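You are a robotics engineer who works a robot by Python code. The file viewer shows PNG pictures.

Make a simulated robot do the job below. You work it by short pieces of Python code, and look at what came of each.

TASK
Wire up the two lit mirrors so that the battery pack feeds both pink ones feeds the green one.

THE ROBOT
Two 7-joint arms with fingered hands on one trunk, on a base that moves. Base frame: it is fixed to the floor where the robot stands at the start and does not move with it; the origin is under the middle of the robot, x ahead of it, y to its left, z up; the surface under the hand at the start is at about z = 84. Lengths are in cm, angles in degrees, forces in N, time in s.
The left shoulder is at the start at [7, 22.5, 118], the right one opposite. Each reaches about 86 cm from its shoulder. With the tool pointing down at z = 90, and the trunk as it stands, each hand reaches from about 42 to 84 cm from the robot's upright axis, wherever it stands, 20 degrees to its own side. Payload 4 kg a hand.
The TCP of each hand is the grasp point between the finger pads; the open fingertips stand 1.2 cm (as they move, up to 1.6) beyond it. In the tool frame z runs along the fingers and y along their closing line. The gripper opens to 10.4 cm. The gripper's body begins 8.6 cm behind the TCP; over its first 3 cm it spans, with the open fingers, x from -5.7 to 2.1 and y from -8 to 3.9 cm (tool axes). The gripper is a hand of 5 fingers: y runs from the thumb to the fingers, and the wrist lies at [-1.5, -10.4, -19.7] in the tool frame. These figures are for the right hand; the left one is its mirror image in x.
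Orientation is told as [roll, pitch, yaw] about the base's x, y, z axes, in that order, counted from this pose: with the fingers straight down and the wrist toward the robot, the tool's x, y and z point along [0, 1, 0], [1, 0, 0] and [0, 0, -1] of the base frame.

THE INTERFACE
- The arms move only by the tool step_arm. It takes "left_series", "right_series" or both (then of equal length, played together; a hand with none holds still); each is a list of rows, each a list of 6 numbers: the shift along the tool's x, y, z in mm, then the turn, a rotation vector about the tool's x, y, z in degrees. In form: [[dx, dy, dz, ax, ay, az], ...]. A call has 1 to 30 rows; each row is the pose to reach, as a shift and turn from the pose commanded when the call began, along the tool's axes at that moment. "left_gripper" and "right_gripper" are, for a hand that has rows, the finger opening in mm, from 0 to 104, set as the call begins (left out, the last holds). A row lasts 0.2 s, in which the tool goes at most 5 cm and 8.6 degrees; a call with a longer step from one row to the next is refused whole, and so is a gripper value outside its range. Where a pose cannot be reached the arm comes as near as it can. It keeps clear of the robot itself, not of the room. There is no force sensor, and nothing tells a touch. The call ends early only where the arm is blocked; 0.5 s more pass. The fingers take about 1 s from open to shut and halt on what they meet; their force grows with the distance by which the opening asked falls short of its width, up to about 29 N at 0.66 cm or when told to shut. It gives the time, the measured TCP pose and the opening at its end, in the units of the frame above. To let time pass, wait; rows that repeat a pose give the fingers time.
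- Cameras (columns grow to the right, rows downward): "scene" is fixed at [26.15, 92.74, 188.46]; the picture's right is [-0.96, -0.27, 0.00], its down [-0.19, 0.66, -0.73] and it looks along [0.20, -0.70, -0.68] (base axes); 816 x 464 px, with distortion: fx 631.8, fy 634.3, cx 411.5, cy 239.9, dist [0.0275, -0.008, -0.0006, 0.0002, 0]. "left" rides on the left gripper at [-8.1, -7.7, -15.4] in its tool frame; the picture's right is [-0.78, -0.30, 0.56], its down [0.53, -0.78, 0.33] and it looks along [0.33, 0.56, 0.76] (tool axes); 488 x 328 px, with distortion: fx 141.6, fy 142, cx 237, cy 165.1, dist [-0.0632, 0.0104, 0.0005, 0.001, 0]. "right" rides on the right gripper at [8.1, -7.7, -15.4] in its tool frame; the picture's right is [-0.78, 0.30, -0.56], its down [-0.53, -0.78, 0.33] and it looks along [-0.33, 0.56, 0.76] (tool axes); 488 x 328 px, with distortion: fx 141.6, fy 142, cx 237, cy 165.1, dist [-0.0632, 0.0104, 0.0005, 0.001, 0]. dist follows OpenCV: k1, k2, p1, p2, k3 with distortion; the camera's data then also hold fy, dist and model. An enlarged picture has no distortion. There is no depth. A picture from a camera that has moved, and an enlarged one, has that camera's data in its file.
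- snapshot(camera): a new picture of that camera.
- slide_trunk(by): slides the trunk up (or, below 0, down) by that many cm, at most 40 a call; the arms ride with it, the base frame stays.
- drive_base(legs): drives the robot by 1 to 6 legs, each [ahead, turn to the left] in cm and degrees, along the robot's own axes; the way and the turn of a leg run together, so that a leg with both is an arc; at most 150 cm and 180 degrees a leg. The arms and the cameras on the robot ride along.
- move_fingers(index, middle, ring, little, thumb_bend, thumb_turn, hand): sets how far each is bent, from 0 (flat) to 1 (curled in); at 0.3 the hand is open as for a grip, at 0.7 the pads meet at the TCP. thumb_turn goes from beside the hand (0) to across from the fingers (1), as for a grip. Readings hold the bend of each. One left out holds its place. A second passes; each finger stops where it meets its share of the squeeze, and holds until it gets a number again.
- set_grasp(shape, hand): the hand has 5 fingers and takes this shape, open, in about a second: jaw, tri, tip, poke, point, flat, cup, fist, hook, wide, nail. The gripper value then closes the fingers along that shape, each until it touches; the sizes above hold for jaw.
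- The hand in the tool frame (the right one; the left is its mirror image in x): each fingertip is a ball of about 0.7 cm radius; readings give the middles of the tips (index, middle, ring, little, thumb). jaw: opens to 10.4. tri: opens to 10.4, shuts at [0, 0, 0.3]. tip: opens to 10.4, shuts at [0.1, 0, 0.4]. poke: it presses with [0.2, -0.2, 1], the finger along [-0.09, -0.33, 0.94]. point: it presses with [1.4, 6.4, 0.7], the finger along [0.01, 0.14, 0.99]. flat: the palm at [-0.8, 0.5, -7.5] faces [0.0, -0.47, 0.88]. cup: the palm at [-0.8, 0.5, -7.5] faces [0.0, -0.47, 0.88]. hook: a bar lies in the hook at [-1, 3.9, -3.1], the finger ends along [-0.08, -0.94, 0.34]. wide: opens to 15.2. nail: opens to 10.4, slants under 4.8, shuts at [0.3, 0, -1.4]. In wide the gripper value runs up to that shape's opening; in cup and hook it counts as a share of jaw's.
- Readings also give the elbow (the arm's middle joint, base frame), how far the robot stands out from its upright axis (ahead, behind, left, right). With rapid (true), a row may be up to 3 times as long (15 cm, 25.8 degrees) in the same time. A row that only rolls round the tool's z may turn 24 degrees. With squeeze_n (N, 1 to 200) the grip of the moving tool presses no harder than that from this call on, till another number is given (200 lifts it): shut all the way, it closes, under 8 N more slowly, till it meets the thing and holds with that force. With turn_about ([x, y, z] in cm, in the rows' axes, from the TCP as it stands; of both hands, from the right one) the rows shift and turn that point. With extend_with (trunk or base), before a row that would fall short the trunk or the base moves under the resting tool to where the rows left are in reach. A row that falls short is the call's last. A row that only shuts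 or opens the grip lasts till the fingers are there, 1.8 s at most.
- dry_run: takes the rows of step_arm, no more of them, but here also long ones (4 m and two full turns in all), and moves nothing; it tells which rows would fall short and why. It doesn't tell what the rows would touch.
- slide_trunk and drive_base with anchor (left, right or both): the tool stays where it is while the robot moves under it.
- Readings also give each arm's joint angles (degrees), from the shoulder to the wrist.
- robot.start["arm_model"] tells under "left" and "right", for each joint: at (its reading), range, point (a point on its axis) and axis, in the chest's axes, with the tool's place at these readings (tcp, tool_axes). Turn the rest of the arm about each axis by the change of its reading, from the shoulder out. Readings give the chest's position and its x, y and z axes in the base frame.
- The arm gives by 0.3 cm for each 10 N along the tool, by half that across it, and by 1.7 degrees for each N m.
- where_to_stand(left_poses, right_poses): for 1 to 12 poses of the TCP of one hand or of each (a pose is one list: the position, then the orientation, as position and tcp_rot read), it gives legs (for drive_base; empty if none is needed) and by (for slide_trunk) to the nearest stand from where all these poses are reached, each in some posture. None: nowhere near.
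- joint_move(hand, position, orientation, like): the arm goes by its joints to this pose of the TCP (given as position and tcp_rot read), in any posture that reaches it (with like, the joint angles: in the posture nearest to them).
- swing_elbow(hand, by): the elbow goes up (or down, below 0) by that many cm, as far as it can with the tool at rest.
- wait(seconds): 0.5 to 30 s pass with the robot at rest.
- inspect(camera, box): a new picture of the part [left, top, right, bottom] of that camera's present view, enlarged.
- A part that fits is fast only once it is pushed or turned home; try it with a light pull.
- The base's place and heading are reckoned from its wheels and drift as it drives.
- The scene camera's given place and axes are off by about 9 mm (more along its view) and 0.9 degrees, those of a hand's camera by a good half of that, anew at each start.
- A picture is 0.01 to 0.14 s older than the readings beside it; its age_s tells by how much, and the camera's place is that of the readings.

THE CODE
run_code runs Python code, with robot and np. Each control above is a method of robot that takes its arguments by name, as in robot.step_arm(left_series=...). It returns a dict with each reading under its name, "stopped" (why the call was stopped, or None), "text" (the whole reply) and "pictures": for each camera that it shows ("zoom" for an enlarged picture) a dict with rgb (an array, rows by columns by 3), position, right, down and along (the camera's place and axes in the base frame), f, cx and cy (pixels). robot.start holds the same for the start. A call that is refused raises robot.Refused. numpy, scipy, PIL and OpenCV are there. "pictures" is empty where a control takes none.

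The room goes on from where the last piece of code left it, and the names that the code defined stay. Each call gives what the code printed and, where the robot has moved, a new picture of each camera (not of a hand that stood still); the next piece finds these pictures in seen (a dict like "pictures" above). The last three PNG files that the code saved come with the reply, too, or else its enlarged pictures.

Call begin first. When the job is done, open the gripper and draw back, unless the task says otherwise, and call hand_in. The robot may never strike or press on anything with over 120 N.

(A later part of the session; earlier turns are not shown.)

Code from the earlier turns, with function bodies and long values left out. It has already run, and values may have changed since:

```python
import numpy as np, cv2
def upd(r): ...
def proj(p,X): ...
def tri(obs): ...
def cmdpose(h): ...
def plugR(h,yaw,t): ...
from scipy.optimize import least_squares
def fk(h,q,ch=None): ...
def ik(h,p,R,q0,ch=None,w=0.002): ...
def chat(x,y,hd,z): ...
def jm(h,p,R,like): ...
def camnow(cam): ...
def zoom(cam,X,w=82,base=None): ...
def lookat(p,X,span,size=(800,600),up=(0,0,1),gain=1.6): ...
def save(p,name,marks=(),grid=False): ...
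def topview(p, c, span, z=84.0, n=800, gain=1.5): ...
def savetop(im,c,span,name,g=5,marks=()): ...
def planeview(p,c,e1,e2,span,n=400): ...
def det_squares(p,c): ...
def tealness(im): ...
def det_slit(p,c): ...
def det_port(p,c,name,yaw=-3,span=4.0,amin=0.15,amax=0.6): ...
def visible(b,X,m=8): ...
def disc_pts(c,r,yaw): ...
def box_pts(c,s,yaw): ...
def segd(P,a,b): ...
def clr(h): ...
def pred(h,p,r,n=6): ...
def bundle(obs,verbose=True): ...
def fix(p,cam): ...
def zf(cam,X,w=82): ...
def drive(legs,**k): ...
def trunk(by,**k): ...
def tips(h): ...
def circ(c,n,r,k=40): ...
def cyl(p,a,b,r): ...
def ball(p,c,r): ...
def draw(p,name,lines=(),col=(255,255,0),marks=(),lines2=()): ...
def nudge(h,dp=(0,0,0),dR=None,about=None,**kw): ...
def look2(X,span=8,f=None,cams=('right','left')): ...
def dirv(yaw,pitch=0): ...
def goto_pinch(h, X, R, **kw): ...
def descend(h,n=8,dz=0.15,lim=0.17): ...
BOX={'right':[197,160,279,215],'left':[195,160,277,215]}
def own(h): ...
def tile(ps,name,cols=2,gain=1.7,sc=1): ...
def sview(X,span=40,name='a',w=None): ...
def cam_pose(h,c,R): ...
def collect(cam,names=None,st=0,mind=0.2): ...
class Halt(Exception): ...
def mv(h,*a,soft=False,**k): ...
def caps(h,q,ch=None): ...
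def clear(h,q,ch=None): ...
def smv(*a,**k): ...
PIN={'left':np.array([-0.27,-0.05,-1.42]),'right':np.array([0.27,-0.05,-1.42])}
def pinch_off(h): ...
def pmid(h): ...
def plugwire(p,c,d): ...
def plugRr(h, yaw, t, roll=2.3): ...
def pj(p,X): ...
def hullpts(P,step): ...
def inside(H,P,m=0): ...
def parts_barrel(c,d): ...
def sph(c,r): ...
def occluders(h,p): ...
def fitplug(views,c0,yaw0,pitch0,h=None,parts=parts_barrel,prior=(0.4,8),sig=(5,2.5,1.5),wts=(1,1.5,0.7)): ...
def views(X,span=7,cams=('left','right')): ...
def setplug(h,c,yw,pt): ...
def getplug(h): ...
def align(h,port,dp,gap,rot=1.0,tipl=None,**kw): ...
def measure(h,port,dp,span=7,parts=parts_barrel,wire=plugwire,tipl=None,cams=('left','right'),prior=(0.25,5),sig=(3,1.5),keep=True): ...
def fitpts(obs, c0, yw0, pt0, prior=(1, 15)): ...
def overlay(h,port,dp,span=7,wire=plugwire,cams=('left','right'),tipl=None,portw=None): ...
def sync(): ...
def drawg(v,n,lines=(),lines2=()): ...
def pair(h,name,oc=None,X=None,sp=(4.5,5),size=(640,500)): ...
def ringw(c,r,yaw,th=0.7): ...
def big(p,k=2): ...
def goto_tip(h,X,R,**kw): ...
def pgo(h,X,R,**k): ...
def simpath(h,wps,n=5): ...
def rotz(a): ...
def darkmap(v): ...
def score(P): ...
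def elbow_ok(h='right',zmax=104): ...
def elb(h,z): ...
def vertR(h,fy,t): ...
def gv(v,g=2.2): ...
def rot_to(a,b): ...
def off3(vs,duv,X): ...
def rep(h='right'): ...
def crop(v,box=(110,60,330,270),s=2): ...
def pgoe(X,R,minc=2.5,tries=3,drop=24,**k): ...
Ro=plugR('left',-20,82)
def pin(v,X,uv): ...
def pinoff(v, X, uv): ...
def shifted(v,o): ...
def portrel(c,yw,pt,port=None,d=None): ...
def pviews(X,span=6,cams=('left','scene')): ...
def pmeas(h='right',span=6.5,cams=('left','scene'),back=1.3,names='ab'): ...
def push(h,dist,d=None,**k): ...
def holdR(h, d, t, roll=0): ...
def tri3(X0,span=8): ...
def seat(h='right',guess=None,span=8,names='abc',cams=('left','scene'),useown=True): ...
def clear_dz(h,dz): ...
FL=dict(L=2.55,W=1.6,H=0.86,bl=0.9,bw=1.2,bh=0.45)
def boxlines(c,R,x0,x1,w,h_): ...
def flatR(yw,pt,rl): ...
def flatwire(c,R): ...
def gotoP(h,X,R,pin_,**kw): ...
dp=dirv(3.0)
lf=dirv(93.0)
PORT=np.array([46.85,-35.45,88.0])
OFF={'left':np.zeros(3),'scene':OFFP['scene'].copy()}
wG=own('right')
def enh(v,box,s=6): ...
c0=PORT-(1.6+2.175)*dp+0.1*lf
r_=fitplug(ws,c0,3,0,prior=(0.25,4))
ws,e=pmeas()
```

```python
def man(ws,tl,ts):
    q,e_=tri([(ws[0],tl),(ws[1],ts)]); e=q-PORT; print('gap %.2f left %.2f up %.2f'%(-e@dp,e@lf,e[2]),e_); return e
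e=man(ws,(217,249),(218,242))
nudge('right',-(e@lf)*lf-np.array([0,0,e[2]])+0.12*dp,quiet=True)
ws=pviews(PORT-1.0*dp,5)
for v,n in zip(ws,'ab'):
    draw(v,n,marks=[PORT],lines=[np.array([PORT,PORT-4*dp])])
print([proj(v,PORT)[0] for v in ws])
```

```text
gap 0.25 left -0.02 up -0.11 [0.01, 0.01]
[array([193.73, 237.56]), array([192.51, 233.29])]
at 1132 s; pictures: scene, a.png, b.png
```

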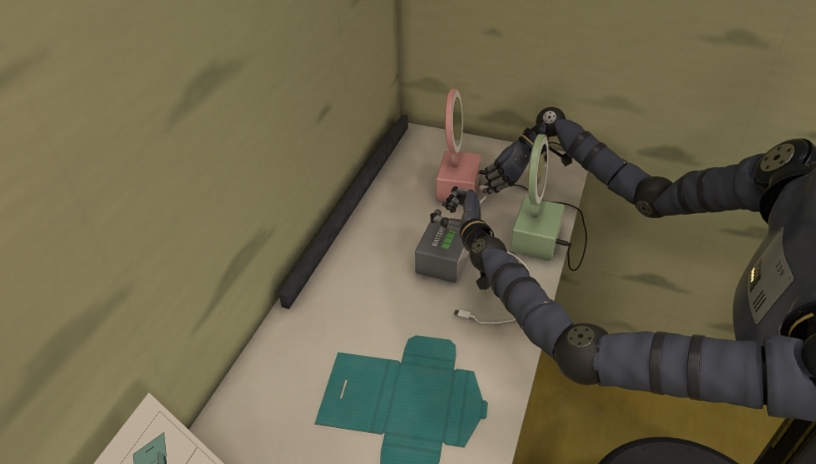

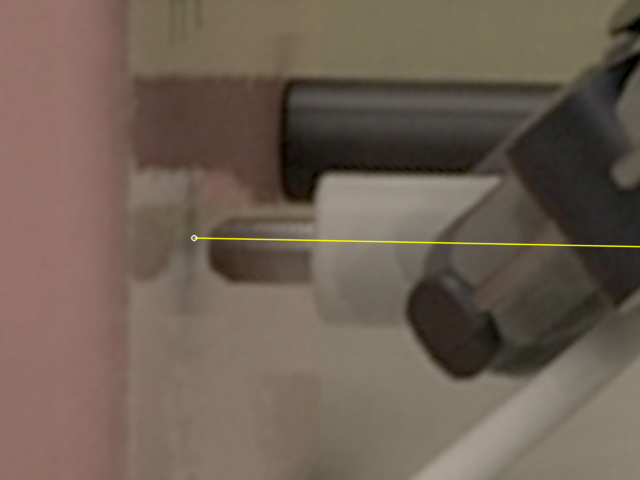

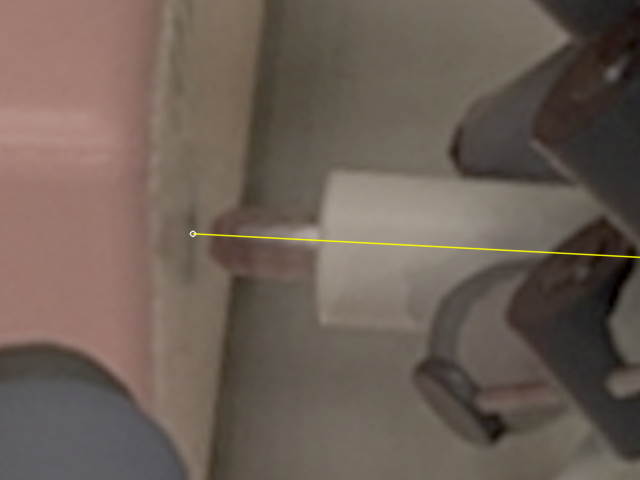

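```python
e=man(ws,(209,249),(211,242))
nudge('right',[0,0,0.1],quiet=True)
def look(span=5):
    ws=pviews(PORT-1.0*dp,span)
    for v,n in zip(ws,'ab'): draw(v,n,marks=[PORT],lines=[np.array([PORT,PORT-4*dp])])
    return ws
ws=look()
```

```text
gap 0.13 left -0.01 up -0.09 [0.01, 0.01]
at 1133 s; pictures: scene, a.png, b.png
```

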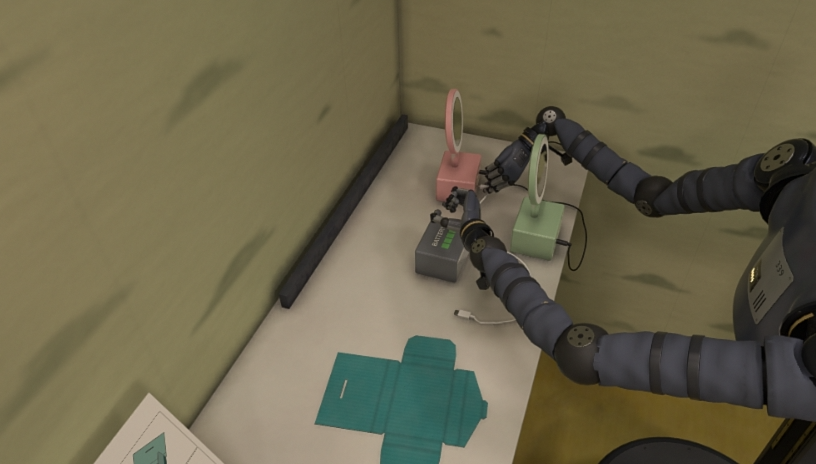

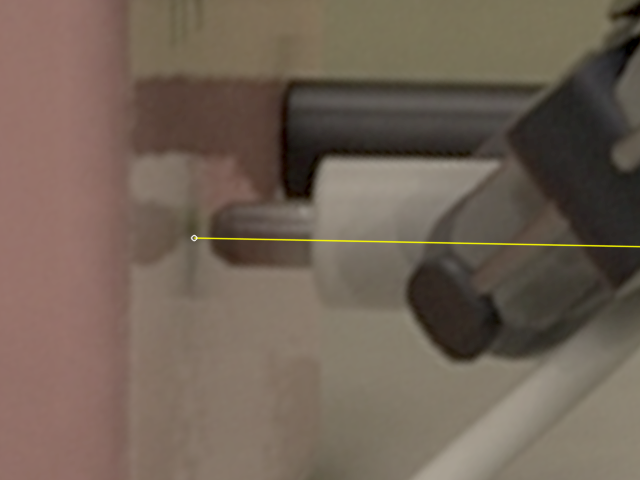

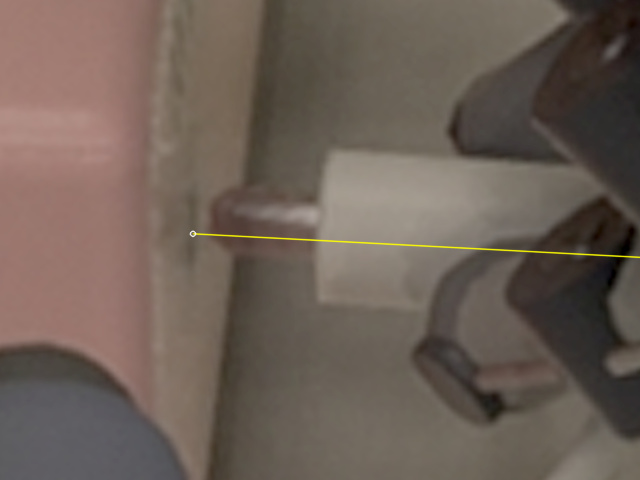

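```python
e=man(ws,(210,233),(211,220))
nudge('right',0.1*lf,quiet=True)
w0=pviews(PORT-1.0*dp,5)
push('right',0.5)
ws=look(); tile(w0,'c',gain=1.0)
```

```text
gap 0.12 left -0.15 up 0.02 [0.01, 0.01]
cmd-meas along 0.21 [0.21 0.01 0.11]
t 1134.4 open 0.83 [ 0.17  1.05  0.34  0.05 -1.23  0.28]
at 1134 s; pictures: scene, right, a.png, b.png, c.png
```

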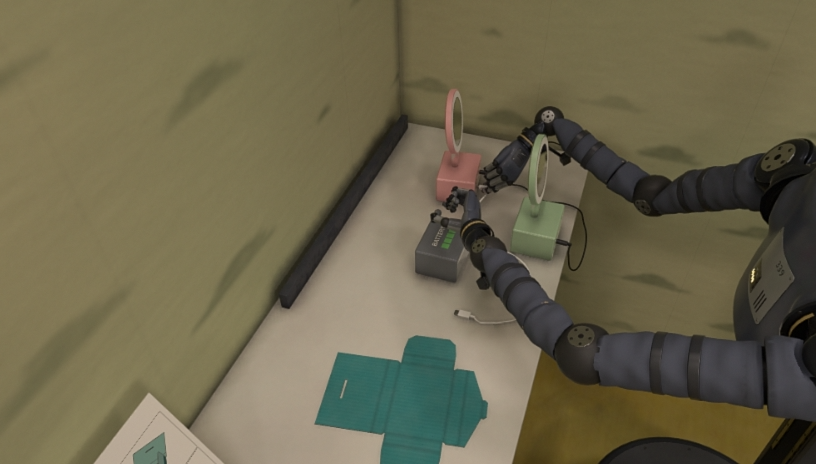

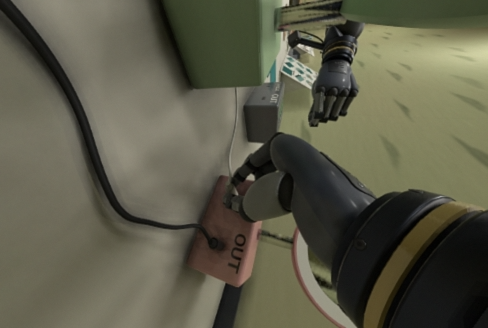

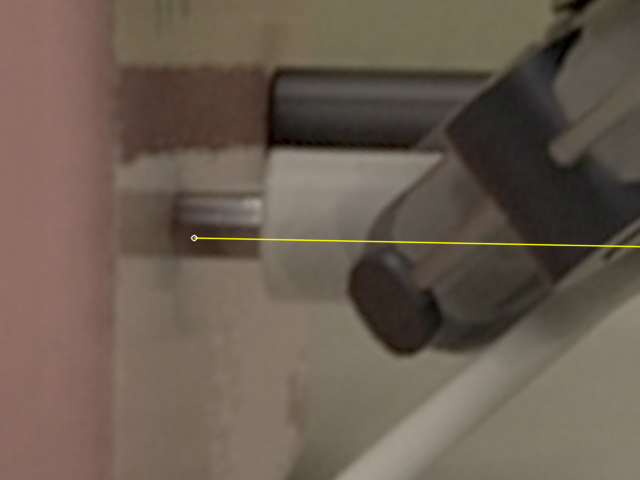

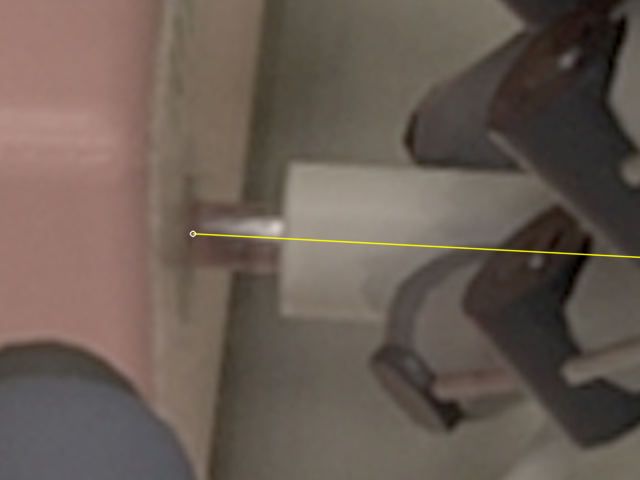

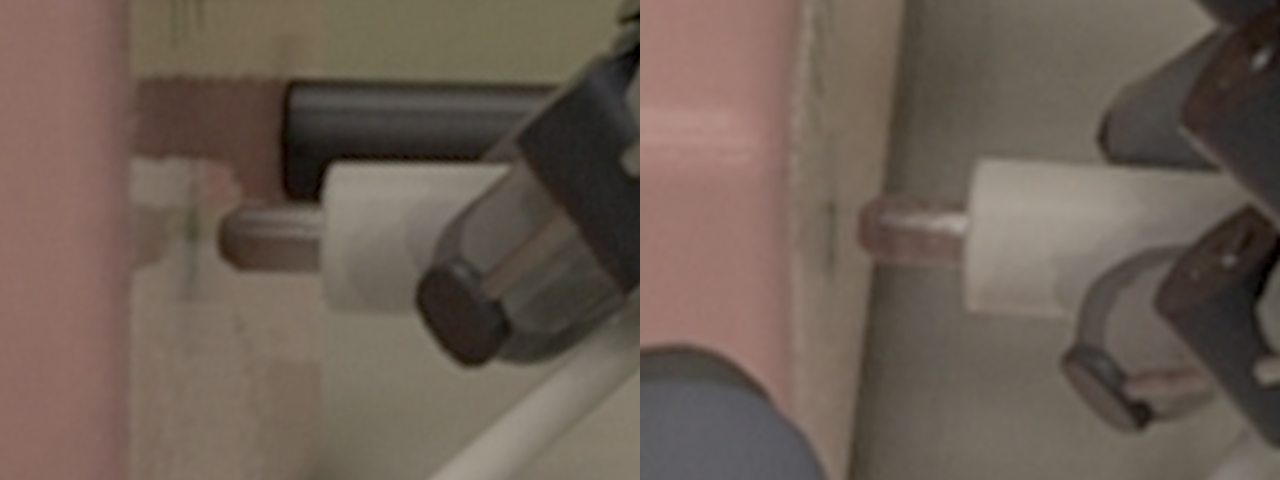

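```python
push('right',0.5,grip=0,squeeze_n=11)
ws=look(); wH=own('right'); tile([crop(o_) for o_ in (wG,wH)],'c',cols=2)
```

```text
cmd-meas along 0.29 [ 0.28  0.09 -0.06]
t 1135.5 open 0.76 [ 0.15  0.92  0.3   0.11 -1.18  0.28]
at 1136 s; pictures: scene, a.png, b.png, c.png
```

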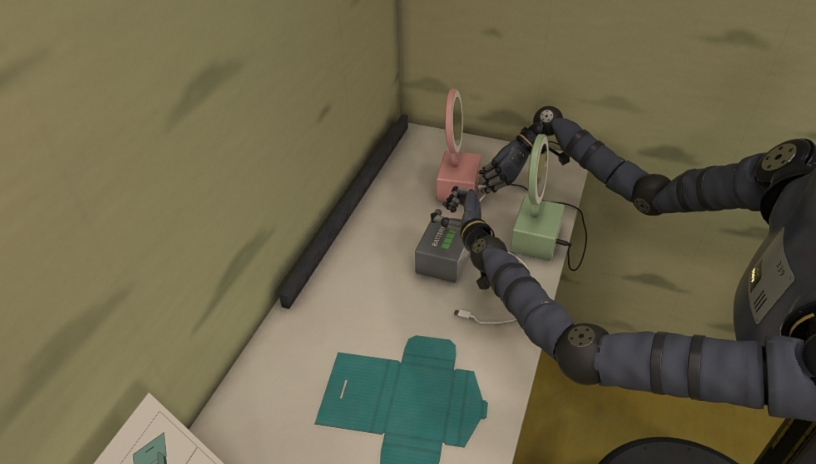

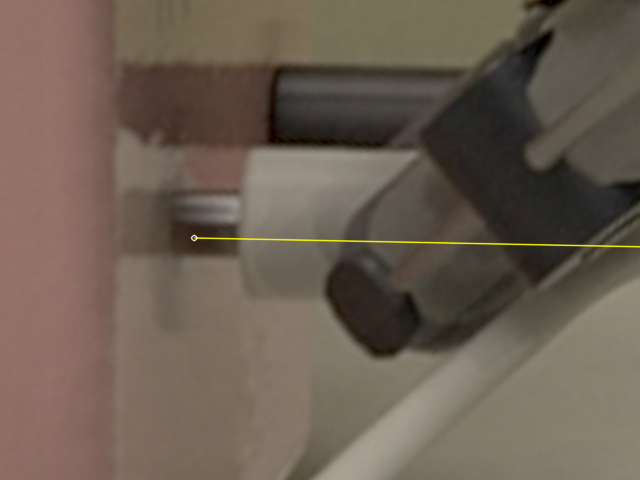

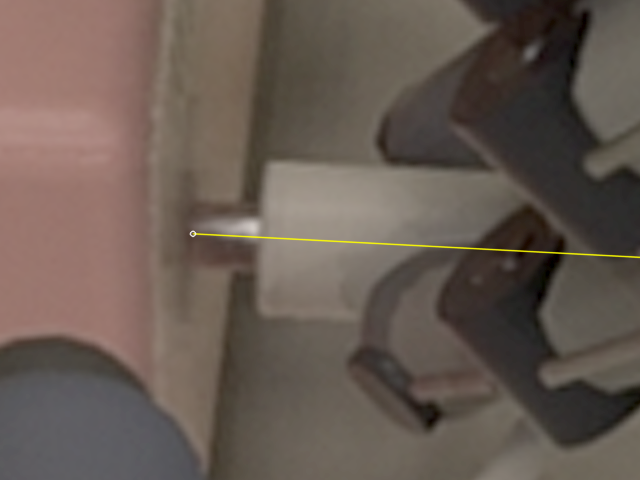

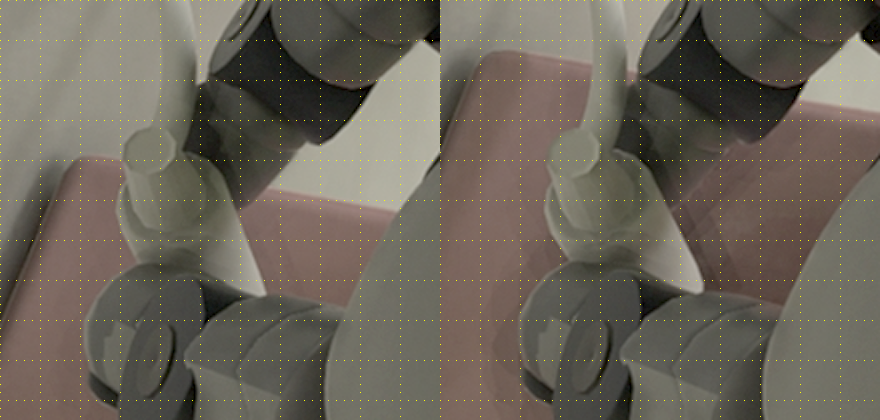

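```python
nudge('right',[0,0,0.05],quiet=True)
push('right',0.6)
ws=look(); wI=own('right'); tile([crop(o_) for o_ in (wH,wI)],'c',cols=2)
```

```text
cmd-meas along 0.50 [0.49 0.18 0.03]
t 1137.4 open 0.81 [ 0.26  0.99  0.36  0.17 -1.2   0.27]
at 1137 s; pictures: scene, right, a.png, b.png, c.png
```

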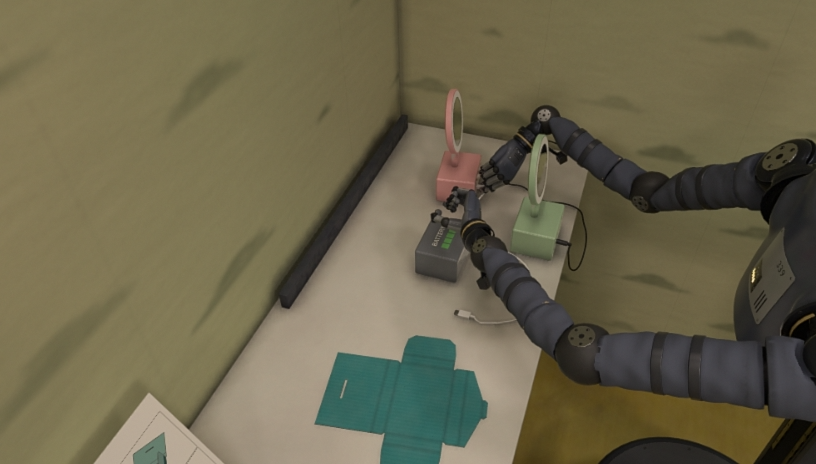

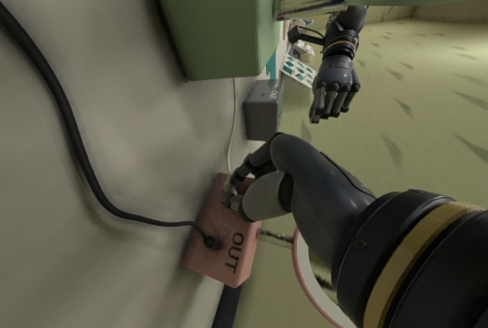

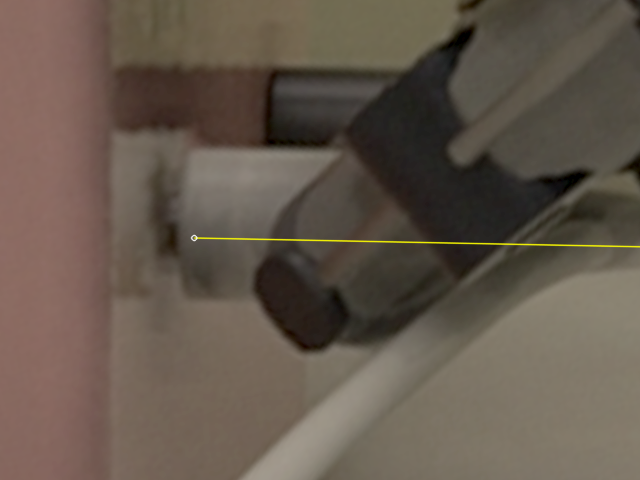

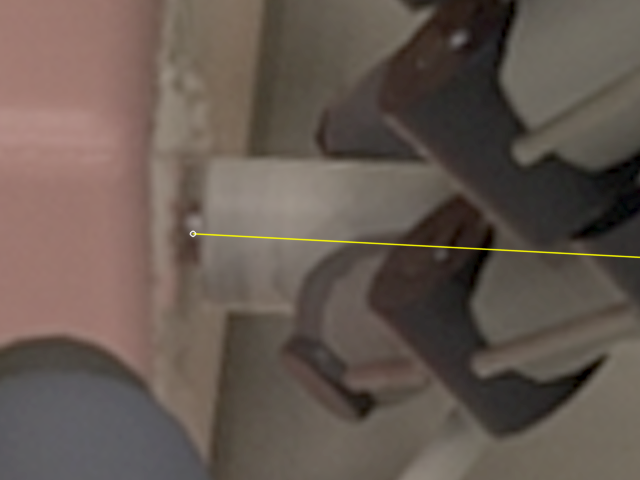

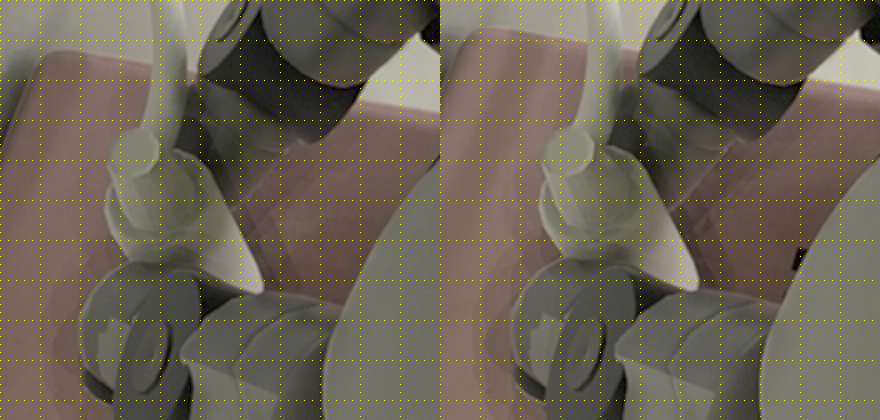

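```python
push('right',0.3)
ws=look()
```

```text
cmd-meas along 0.54 [0.54 0.02 0.01]
t 1138.1 open 0.81 [ 0.26  0.99  0.36  0.17 -1.2   0.27]
at 1138 s; pictures: scene, a.png, b.png
```

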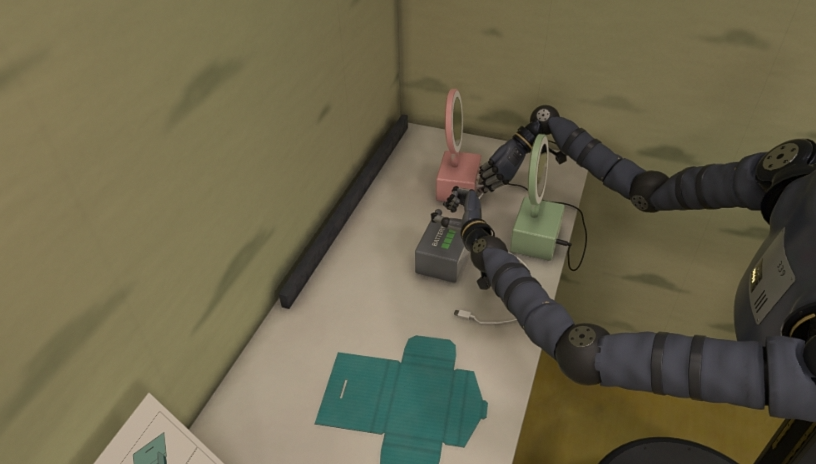

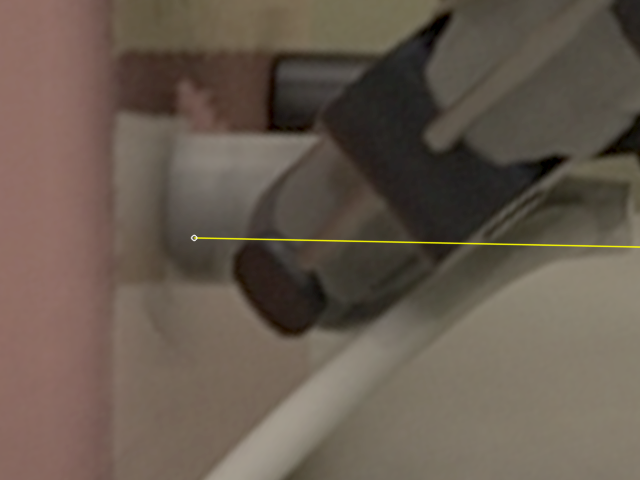

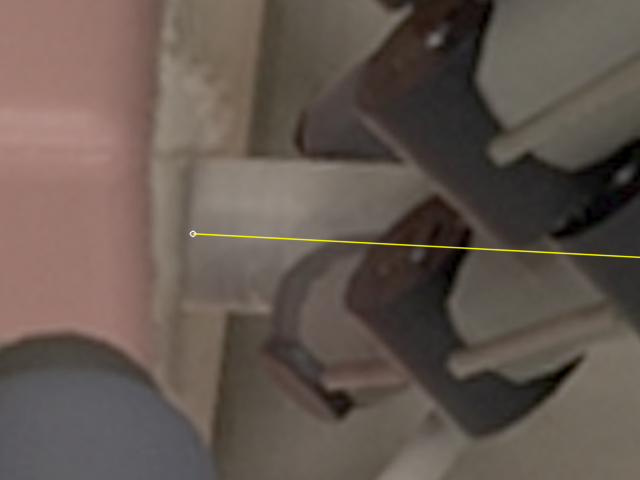

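```python
push('right',0.08)
push('right',-0.75)
w2=pviews(PORT-1.3*dp,6.5,cams=('scene',))
push('right',-0.3)
w3=pviews(PORT-1.3*dp,6.5,cams=('scene',))
nudge('right',0.18*dp,quiet=True)
p_,R_=cmdpose('right'); mv('right',p_,R_,grip=23,squeeze_n=200,hold=5,quiet=True); rep()
nudge('right',-0.5*dp+[0,-0.3,2.6],step=0.5,quiet=True)
w4=pviews(PORT-1.3*dp,6.5,cams=('scene',))
tile(w2+w3+w4,'a',cols=3,gain=1.2)
```

```text
cmd-meas along 0.59 [ 0.59  0.05 -0.04]
t 1138.5 open 0.82 [ 0.26  0.99  0.36  0.15 -1.06  0.25]
cmd-meas along -0.12 [-0.12 -0.03 -0.02]
t 1139.7 open 0.8 [ 0.19  0.93  0.36  0.1  -1.09  0.36]
cmd-meas along -0.28 [-0.27 -0.17  0.02]
t 1140.3 open 0.75 [ 0.19  0.93  0.36 -0.03 -1.2   0.24]
t 1142.7 open 2.54 [-0.02  1.92  0.4   0.04 -1.88  0.31]
at 1144 s; pictures: scene, right, a.png
```

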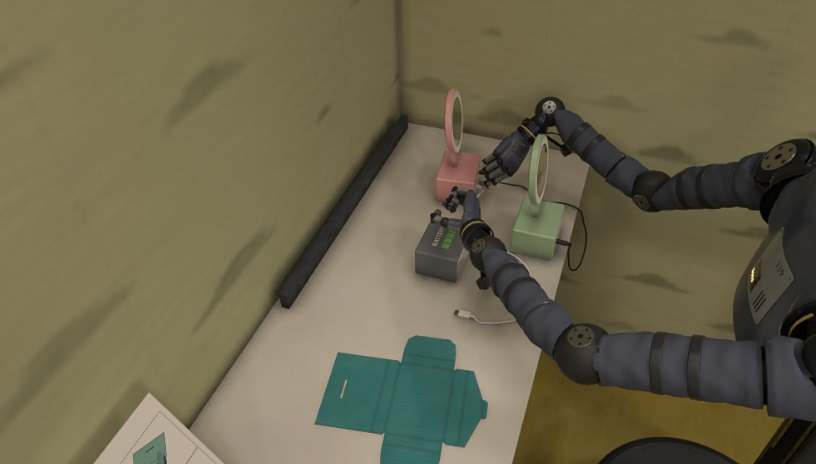

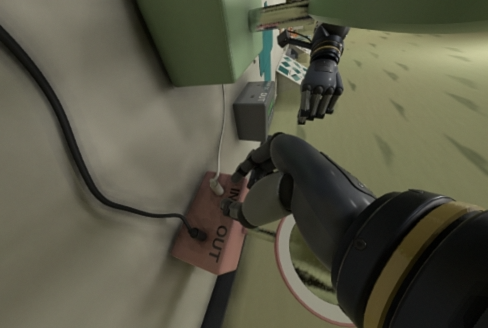

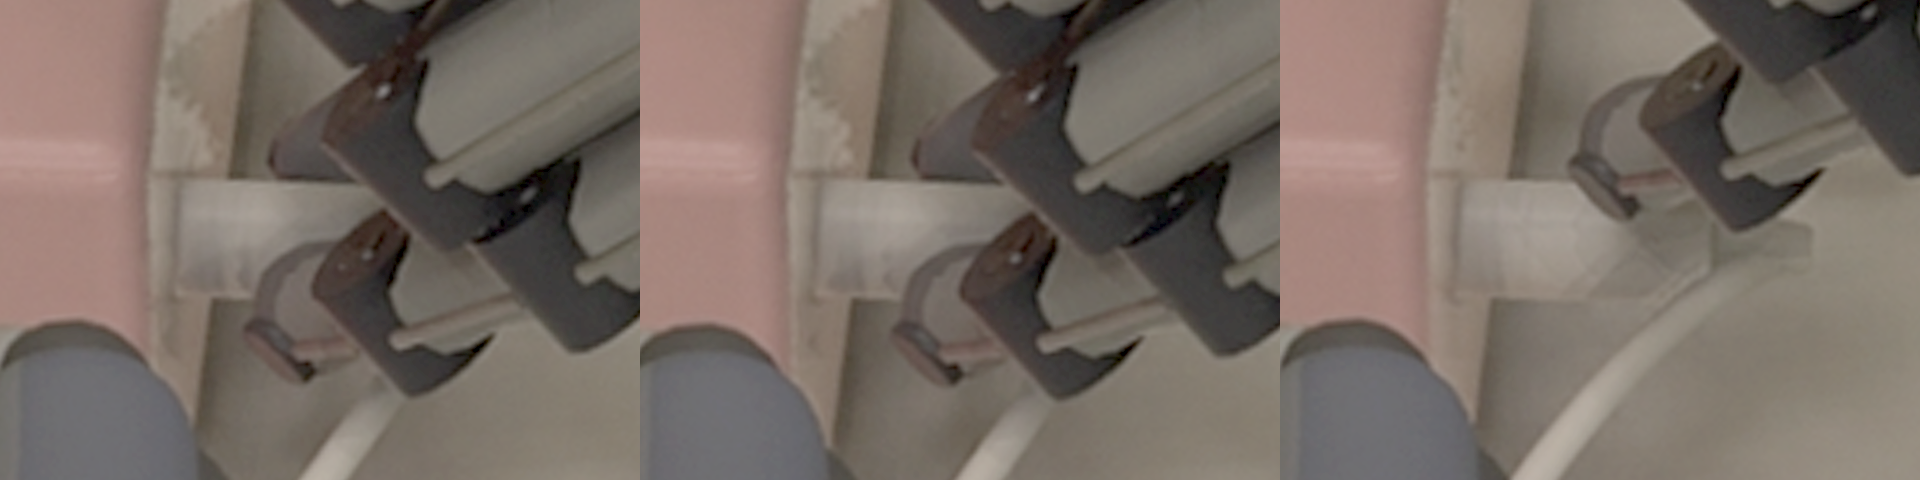

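```python
pgoe((41,-40,95),plugR('right',0,48),minc=2)
smv('left',cam_pose('left',(34,8,98),Ro),Ro,minc=3)
smv('left',(40,7,95),plugR('left',-5,40),minc=3)
XS=np.array([41,5,84.8])
vA=lookat(zf('left',XS,w=100),XS,9,size=(800,600),gain=1.3); drawg(vA,'a')
vS=pviews(XS,9,cams=('scene',))[0]; drawg(vS,'b')
Rob=plugR('right',22,70); print(pred('right',np.array([44,-36.5,97.5])-Rob@PIN['right'],Rob,n=10))
```

```text
right [40.79, -39.95, 95.37] [-47.6, 0.2, 90.2] open 2.54 J [38.0, 34.2, 23.0, 66.2, 67.1, -95.9, -126.1] el [3.7, -33.19, 98.75] t 1145.2 stop None
   clear [(5.0, 'knuck', 'gring'), (6.5, 'wrist', 'gring'), (6.6, 'fore', 'rwall')]
left [46.52, -4.48, 104.01] [82.2, 0.1, -110.0] open 1.89 J [72.5, 17.7, -83.5, 82.3, 20.7, -8.4, -32.3] el [16.3, 38.82, 109.51] t 1147.1 stop None
   clear [(10.7, 'knuck', 'gring'), (11.2, 'cam', 'table'), (11.5, 'knuck', 'bat')]
left [40.19, 7.22, 94.83] [40.2, -0.2, -95.0] open 1.89 J [89.1, 29.9, -102.8, 95.7, 66.3, -26.5, -27.7] el [15.29, 45.7, 118.03] t 1150.7 stop None
   clear [(10.4, 'pip', 'bat'), (10.4, 'tips', 'bat'), (13.0, 'knuck', 'bat')]
((4.4, 'fore', 'rwall'), array([  49.,   34.,   23.,   43.,   78., -103., -161.]), np.float64(0.0), array([  7.15, -33.17, 102.49]))
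at 1151 s; pictures: scene, right, left, a.png, b.png
```

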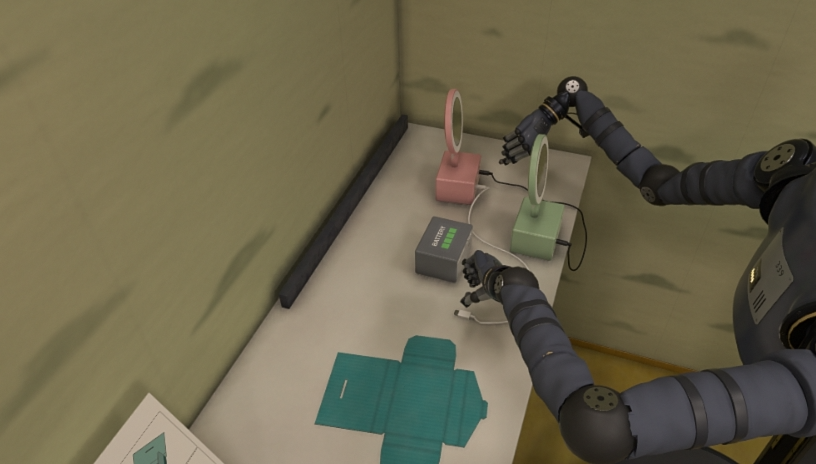

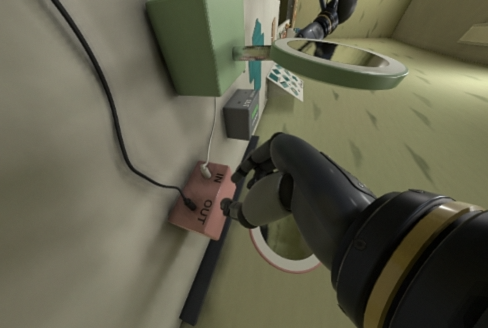

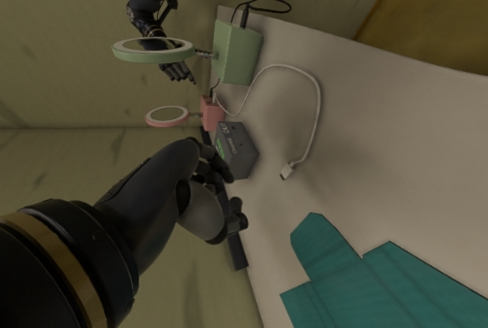

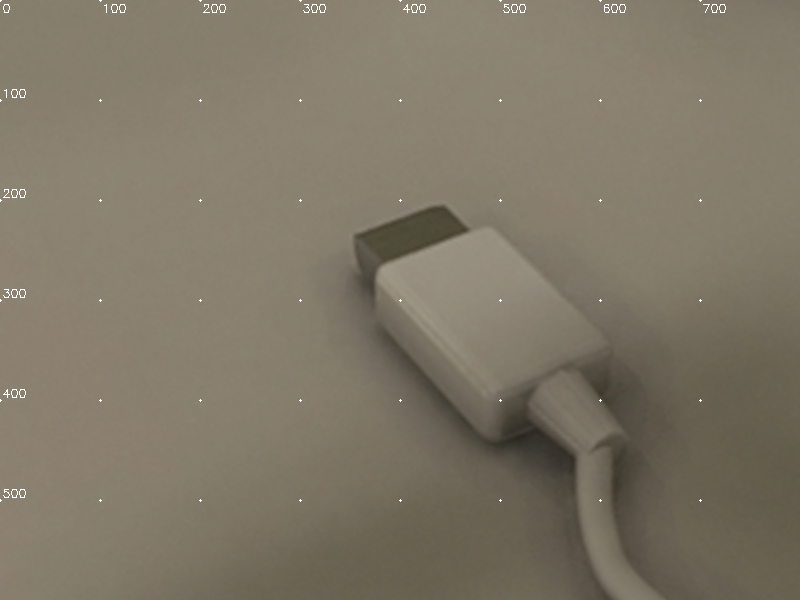

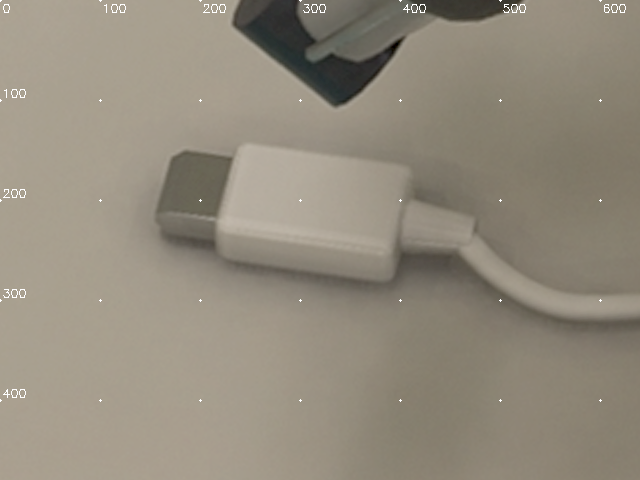

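```python
a_=FL['L']/2; W2=FL['W']/2; H2=FL['H']/2
KP=dict(tfl=(a_,W2,H2),tfr=(a_,-W2,H2),trr=(-a_,-W2,H2),trl=(-a_,W2,H2),brl=(-a_,W2,-H2),brr=(-a_,-W2,-H2),bfl=(a_,W2,-H2),bfr=(a_,-W2,-H2),
        ktl=(a_+0.7,0.6,0.225),ktr=(a_+0.7,-0.6,0.225),kbl=(a_+0.7,0.6,-0.225),kbr=(a_+0.7,-0.6,-0.225),rel=(-a_-1.1,0,0),tip=(a_+0.9,0,0))
def fitflat(obs,x0,sig=(1,1,1,20,20,20)):
    x0=np.array(x0,float)
    def f(x):
        R=flatR(*x[3:]); r=[]
        for v,k,uv in obs:
            X=x[:3]+R@np.array(KP[k] if isinstance(k,str) else k); s_=((X-v['position'])@v['along'])/v['f']
            r+=list((proj(v,X)[0]-np.array(uv))*s_/0.04)
        return np.r_[r,(x-x0)/np.array(sig)]
    s=least_squares(f,x0); print(np.round(s.x,2),'rms %.3f'%(0.04*np.sqrt((s.fun[:-6]**2).mean()))); return s.x
obsA=[(vA,'tfl',(376,264)),(vA,'tfr',(492,223)),(vA,'trr',(615,347)),(vA,'trl',(493,397)),(vA,'brl',(495,446)),(vA,'ktl',(354,235)),(vA,'ktr',(445,205))]
xf=fitflat(obsA,(41.5,4.3,84.55,-5,0,0),sig=(1,1,0.05,20,1,1))
Cf=xf[:3]; dF=dirv(xf[3])
upd(robot.set_grasp(shape='nail',hand='left'))
PINL=np.array([-0.27,-0.05,-1.42]); PIN['left']=PINL
Rg=plugRr('left',xf[3],42)
p_,R_=cmdpose('left'); mv('left',p_,R_,grip=25,quiet=True)
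pgo('left',Cf-0.5*dF+[0,0,4.2],Rg,minc=2)
vB=lookat(zf('left',Cf,w=82),Cf,7,size=(800,600),gain=1.3)
draw(vA,'a',lines=flatwire(Cf,flatR(*xf[3:]))); draw(vB,'b',lines=flatwire(Cf,flatR(*xf[3:])))
```

```text
[40.23  4.27 84.54 -2.61  0.29  0.35] rms 0.034
left [40.92, 4.22, 87.85] [42.0, -2.3, -92.7] open 2.58 J [75.9, 24.4, -98.3, 88.5, 46.8, -24.3, -17.7] el [15.87, 42.68, 111.07] t 1155.3 stop None
   clear [(5.7, 'pip', 'bat'), (6.3, 'knuck', 'table'), (6.6, 'knuck', 'bat')]
at 1155 s; pictures: scene, left, a.png, b.png
```

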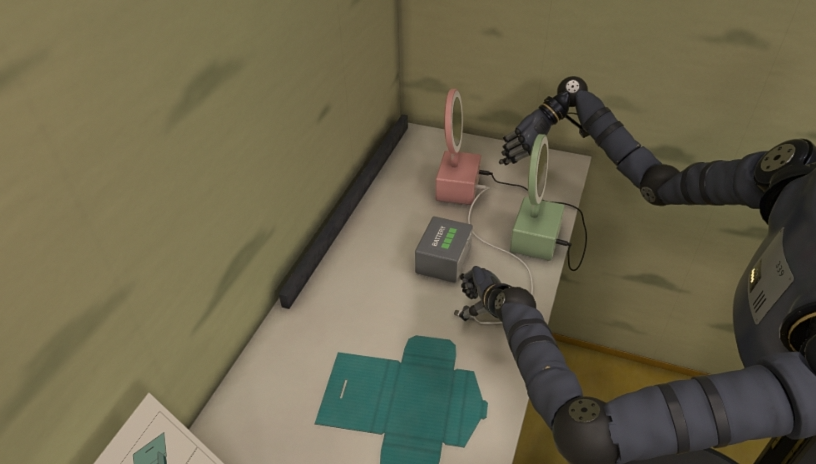

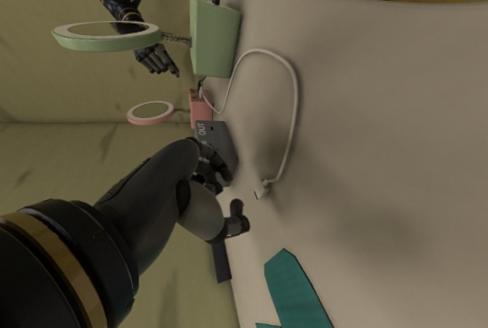

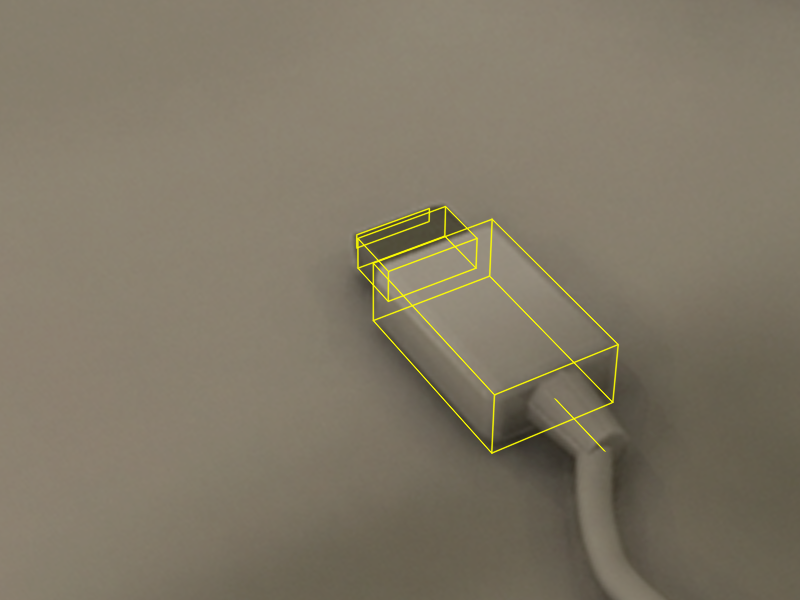

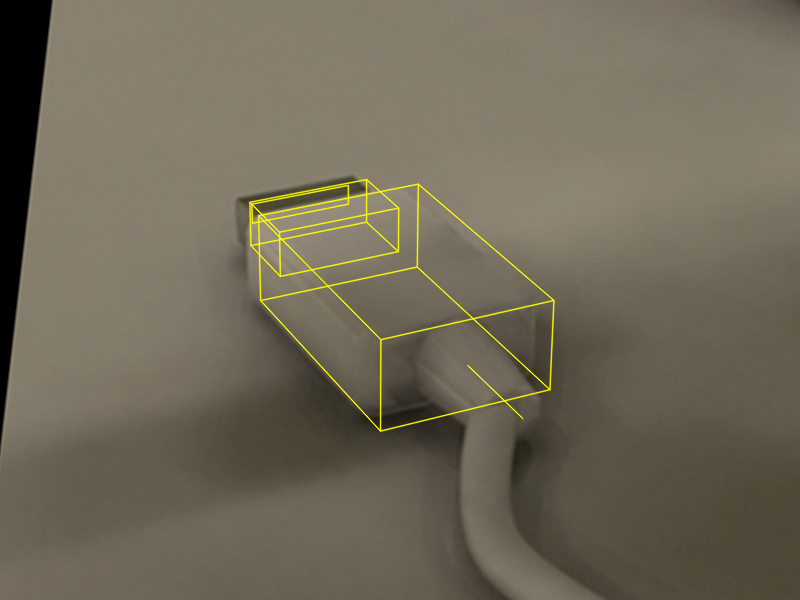

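```python
Cf=Cf+[0.02,0.1,0]; PF=Cf-0.55*dF
goto_pinch('left',(PF[0],PF[1],86.2),Rg,step=1.0,quiet=True)
goto_pinch('left',(PF[0],PF[1],85.2),Rg,step=0.4)
descend('left',n=7,dz=0.13,lim=0.15)
print(pmid('left'),PF)
vB=lookat(zf('left',Cf,w=82),Cf,7,size=(800,600),gain=1.5)
draw(vB,'a',lines=flatwire(Cf,flatR(*xf[3:])),marks=[pmid('left'),tips('left')[0],tips('left')[4]])
vS=pviews(Cf,8,cams=('scene',))[0]; draw(vS,'b')
```

```text
left [40.82, 4.34, 84.28] [42.4, -2.2, -92.7] open 2.58 J [71.0, 23.5, -97.6, 85.5, 41.9, -22.2, -17.5] el [14.99, 42.17, 108.77] t 1157.3 stop None
84.31 [40.82  4.34 84.28] [39.54  2.46 85.23 39.72  6.33 85.05] 0.0
84.18 [40.81  4.39 84.27] [39.53  2.51 85.22 39.71  6.38 85.04] 0.12
84.05 [40.8   4.43 83.94] [39.52  2.55 84.89 39.7   6.42 84.71] -0.08
83.92 [40.76  4.48 83.9 ] [39.48  2.6  84.85 39.71  6.58 84.79] 0.01
83.79 [40.82  4.43 83.88] [39.54  2.55 84.83 39.79  6.47 84.83] 0.12
83.66 [40.86  4.44 83.88] [39.58  2.56 84.83 39.81  6.5  84.74] 0.25
[39.71  4.58 84.74] [39.7   4.4  84.54]
at 1160 s; pictures: scene, left, a.png, b.png
```

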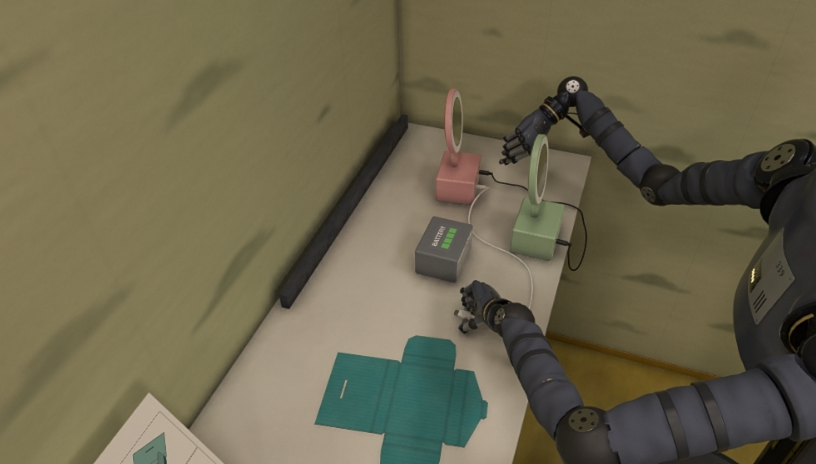

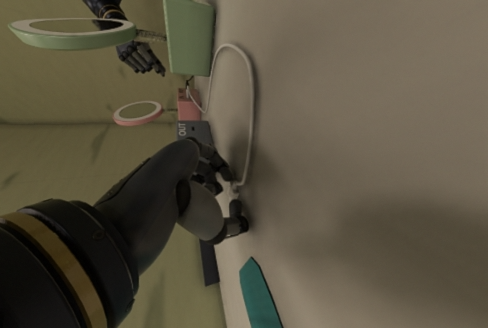

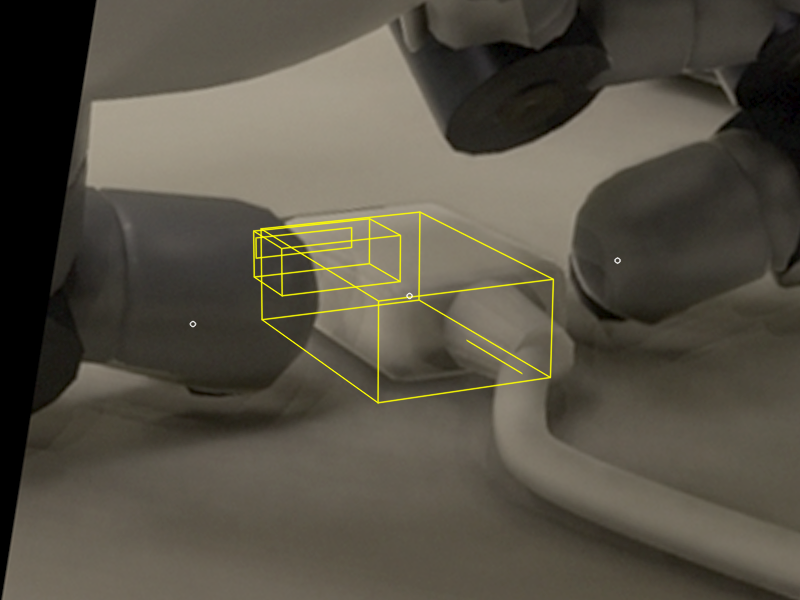

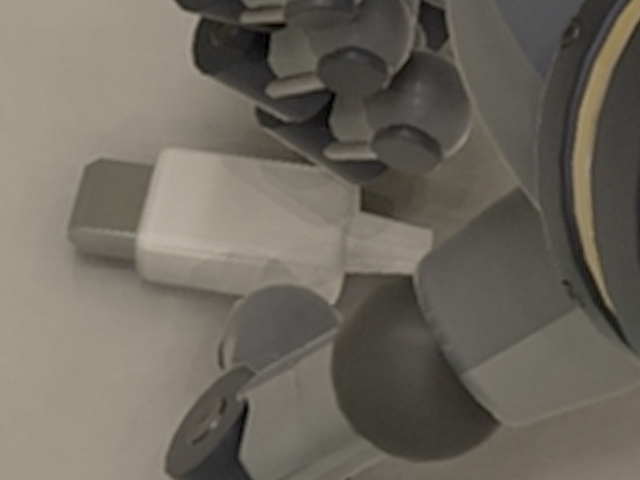

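```python
nudge('left',[0,-0.15,0.08],quiet=True)
p_,R_=cmdpose('left'); mv('left',p_,R_,grip=0,squeeze_n=6,hold=7,quiet=True); rep('left')
fA=own('left')
nudge('left',[0,0,2.6],step=0.8,quiet=True); rep('left')
fB=own('left')
print(BOX)
def cropL(v): return crop(v,box=(170,50,400,270))
tile([cropL(fA),cropL(fB)],'a')
X_=pmid('left')
vB=lookat(zf('left',X_,w=82),X_,6,size=(800,600),gain=1.5); drawg(vB,'b')
vS=pviews(X_+[0.5,0,0],7,cams=('scene',))[0]; drawg(vS,'c')
```

```text
t 1163.1 open 1.21 [-0.26  1.31 -1.28 -0.23 -1.49 -1.46]
t 1164.4 open 1.33 [-0.22  1.21 -1.44 -0.2  -1.6  -1.58]
{'right': [197, 160, 279, 215], 'left': [195, 160, 277, 215]}
at 1164 s; pictures: scene, left, a.png, b.png, c.png
```

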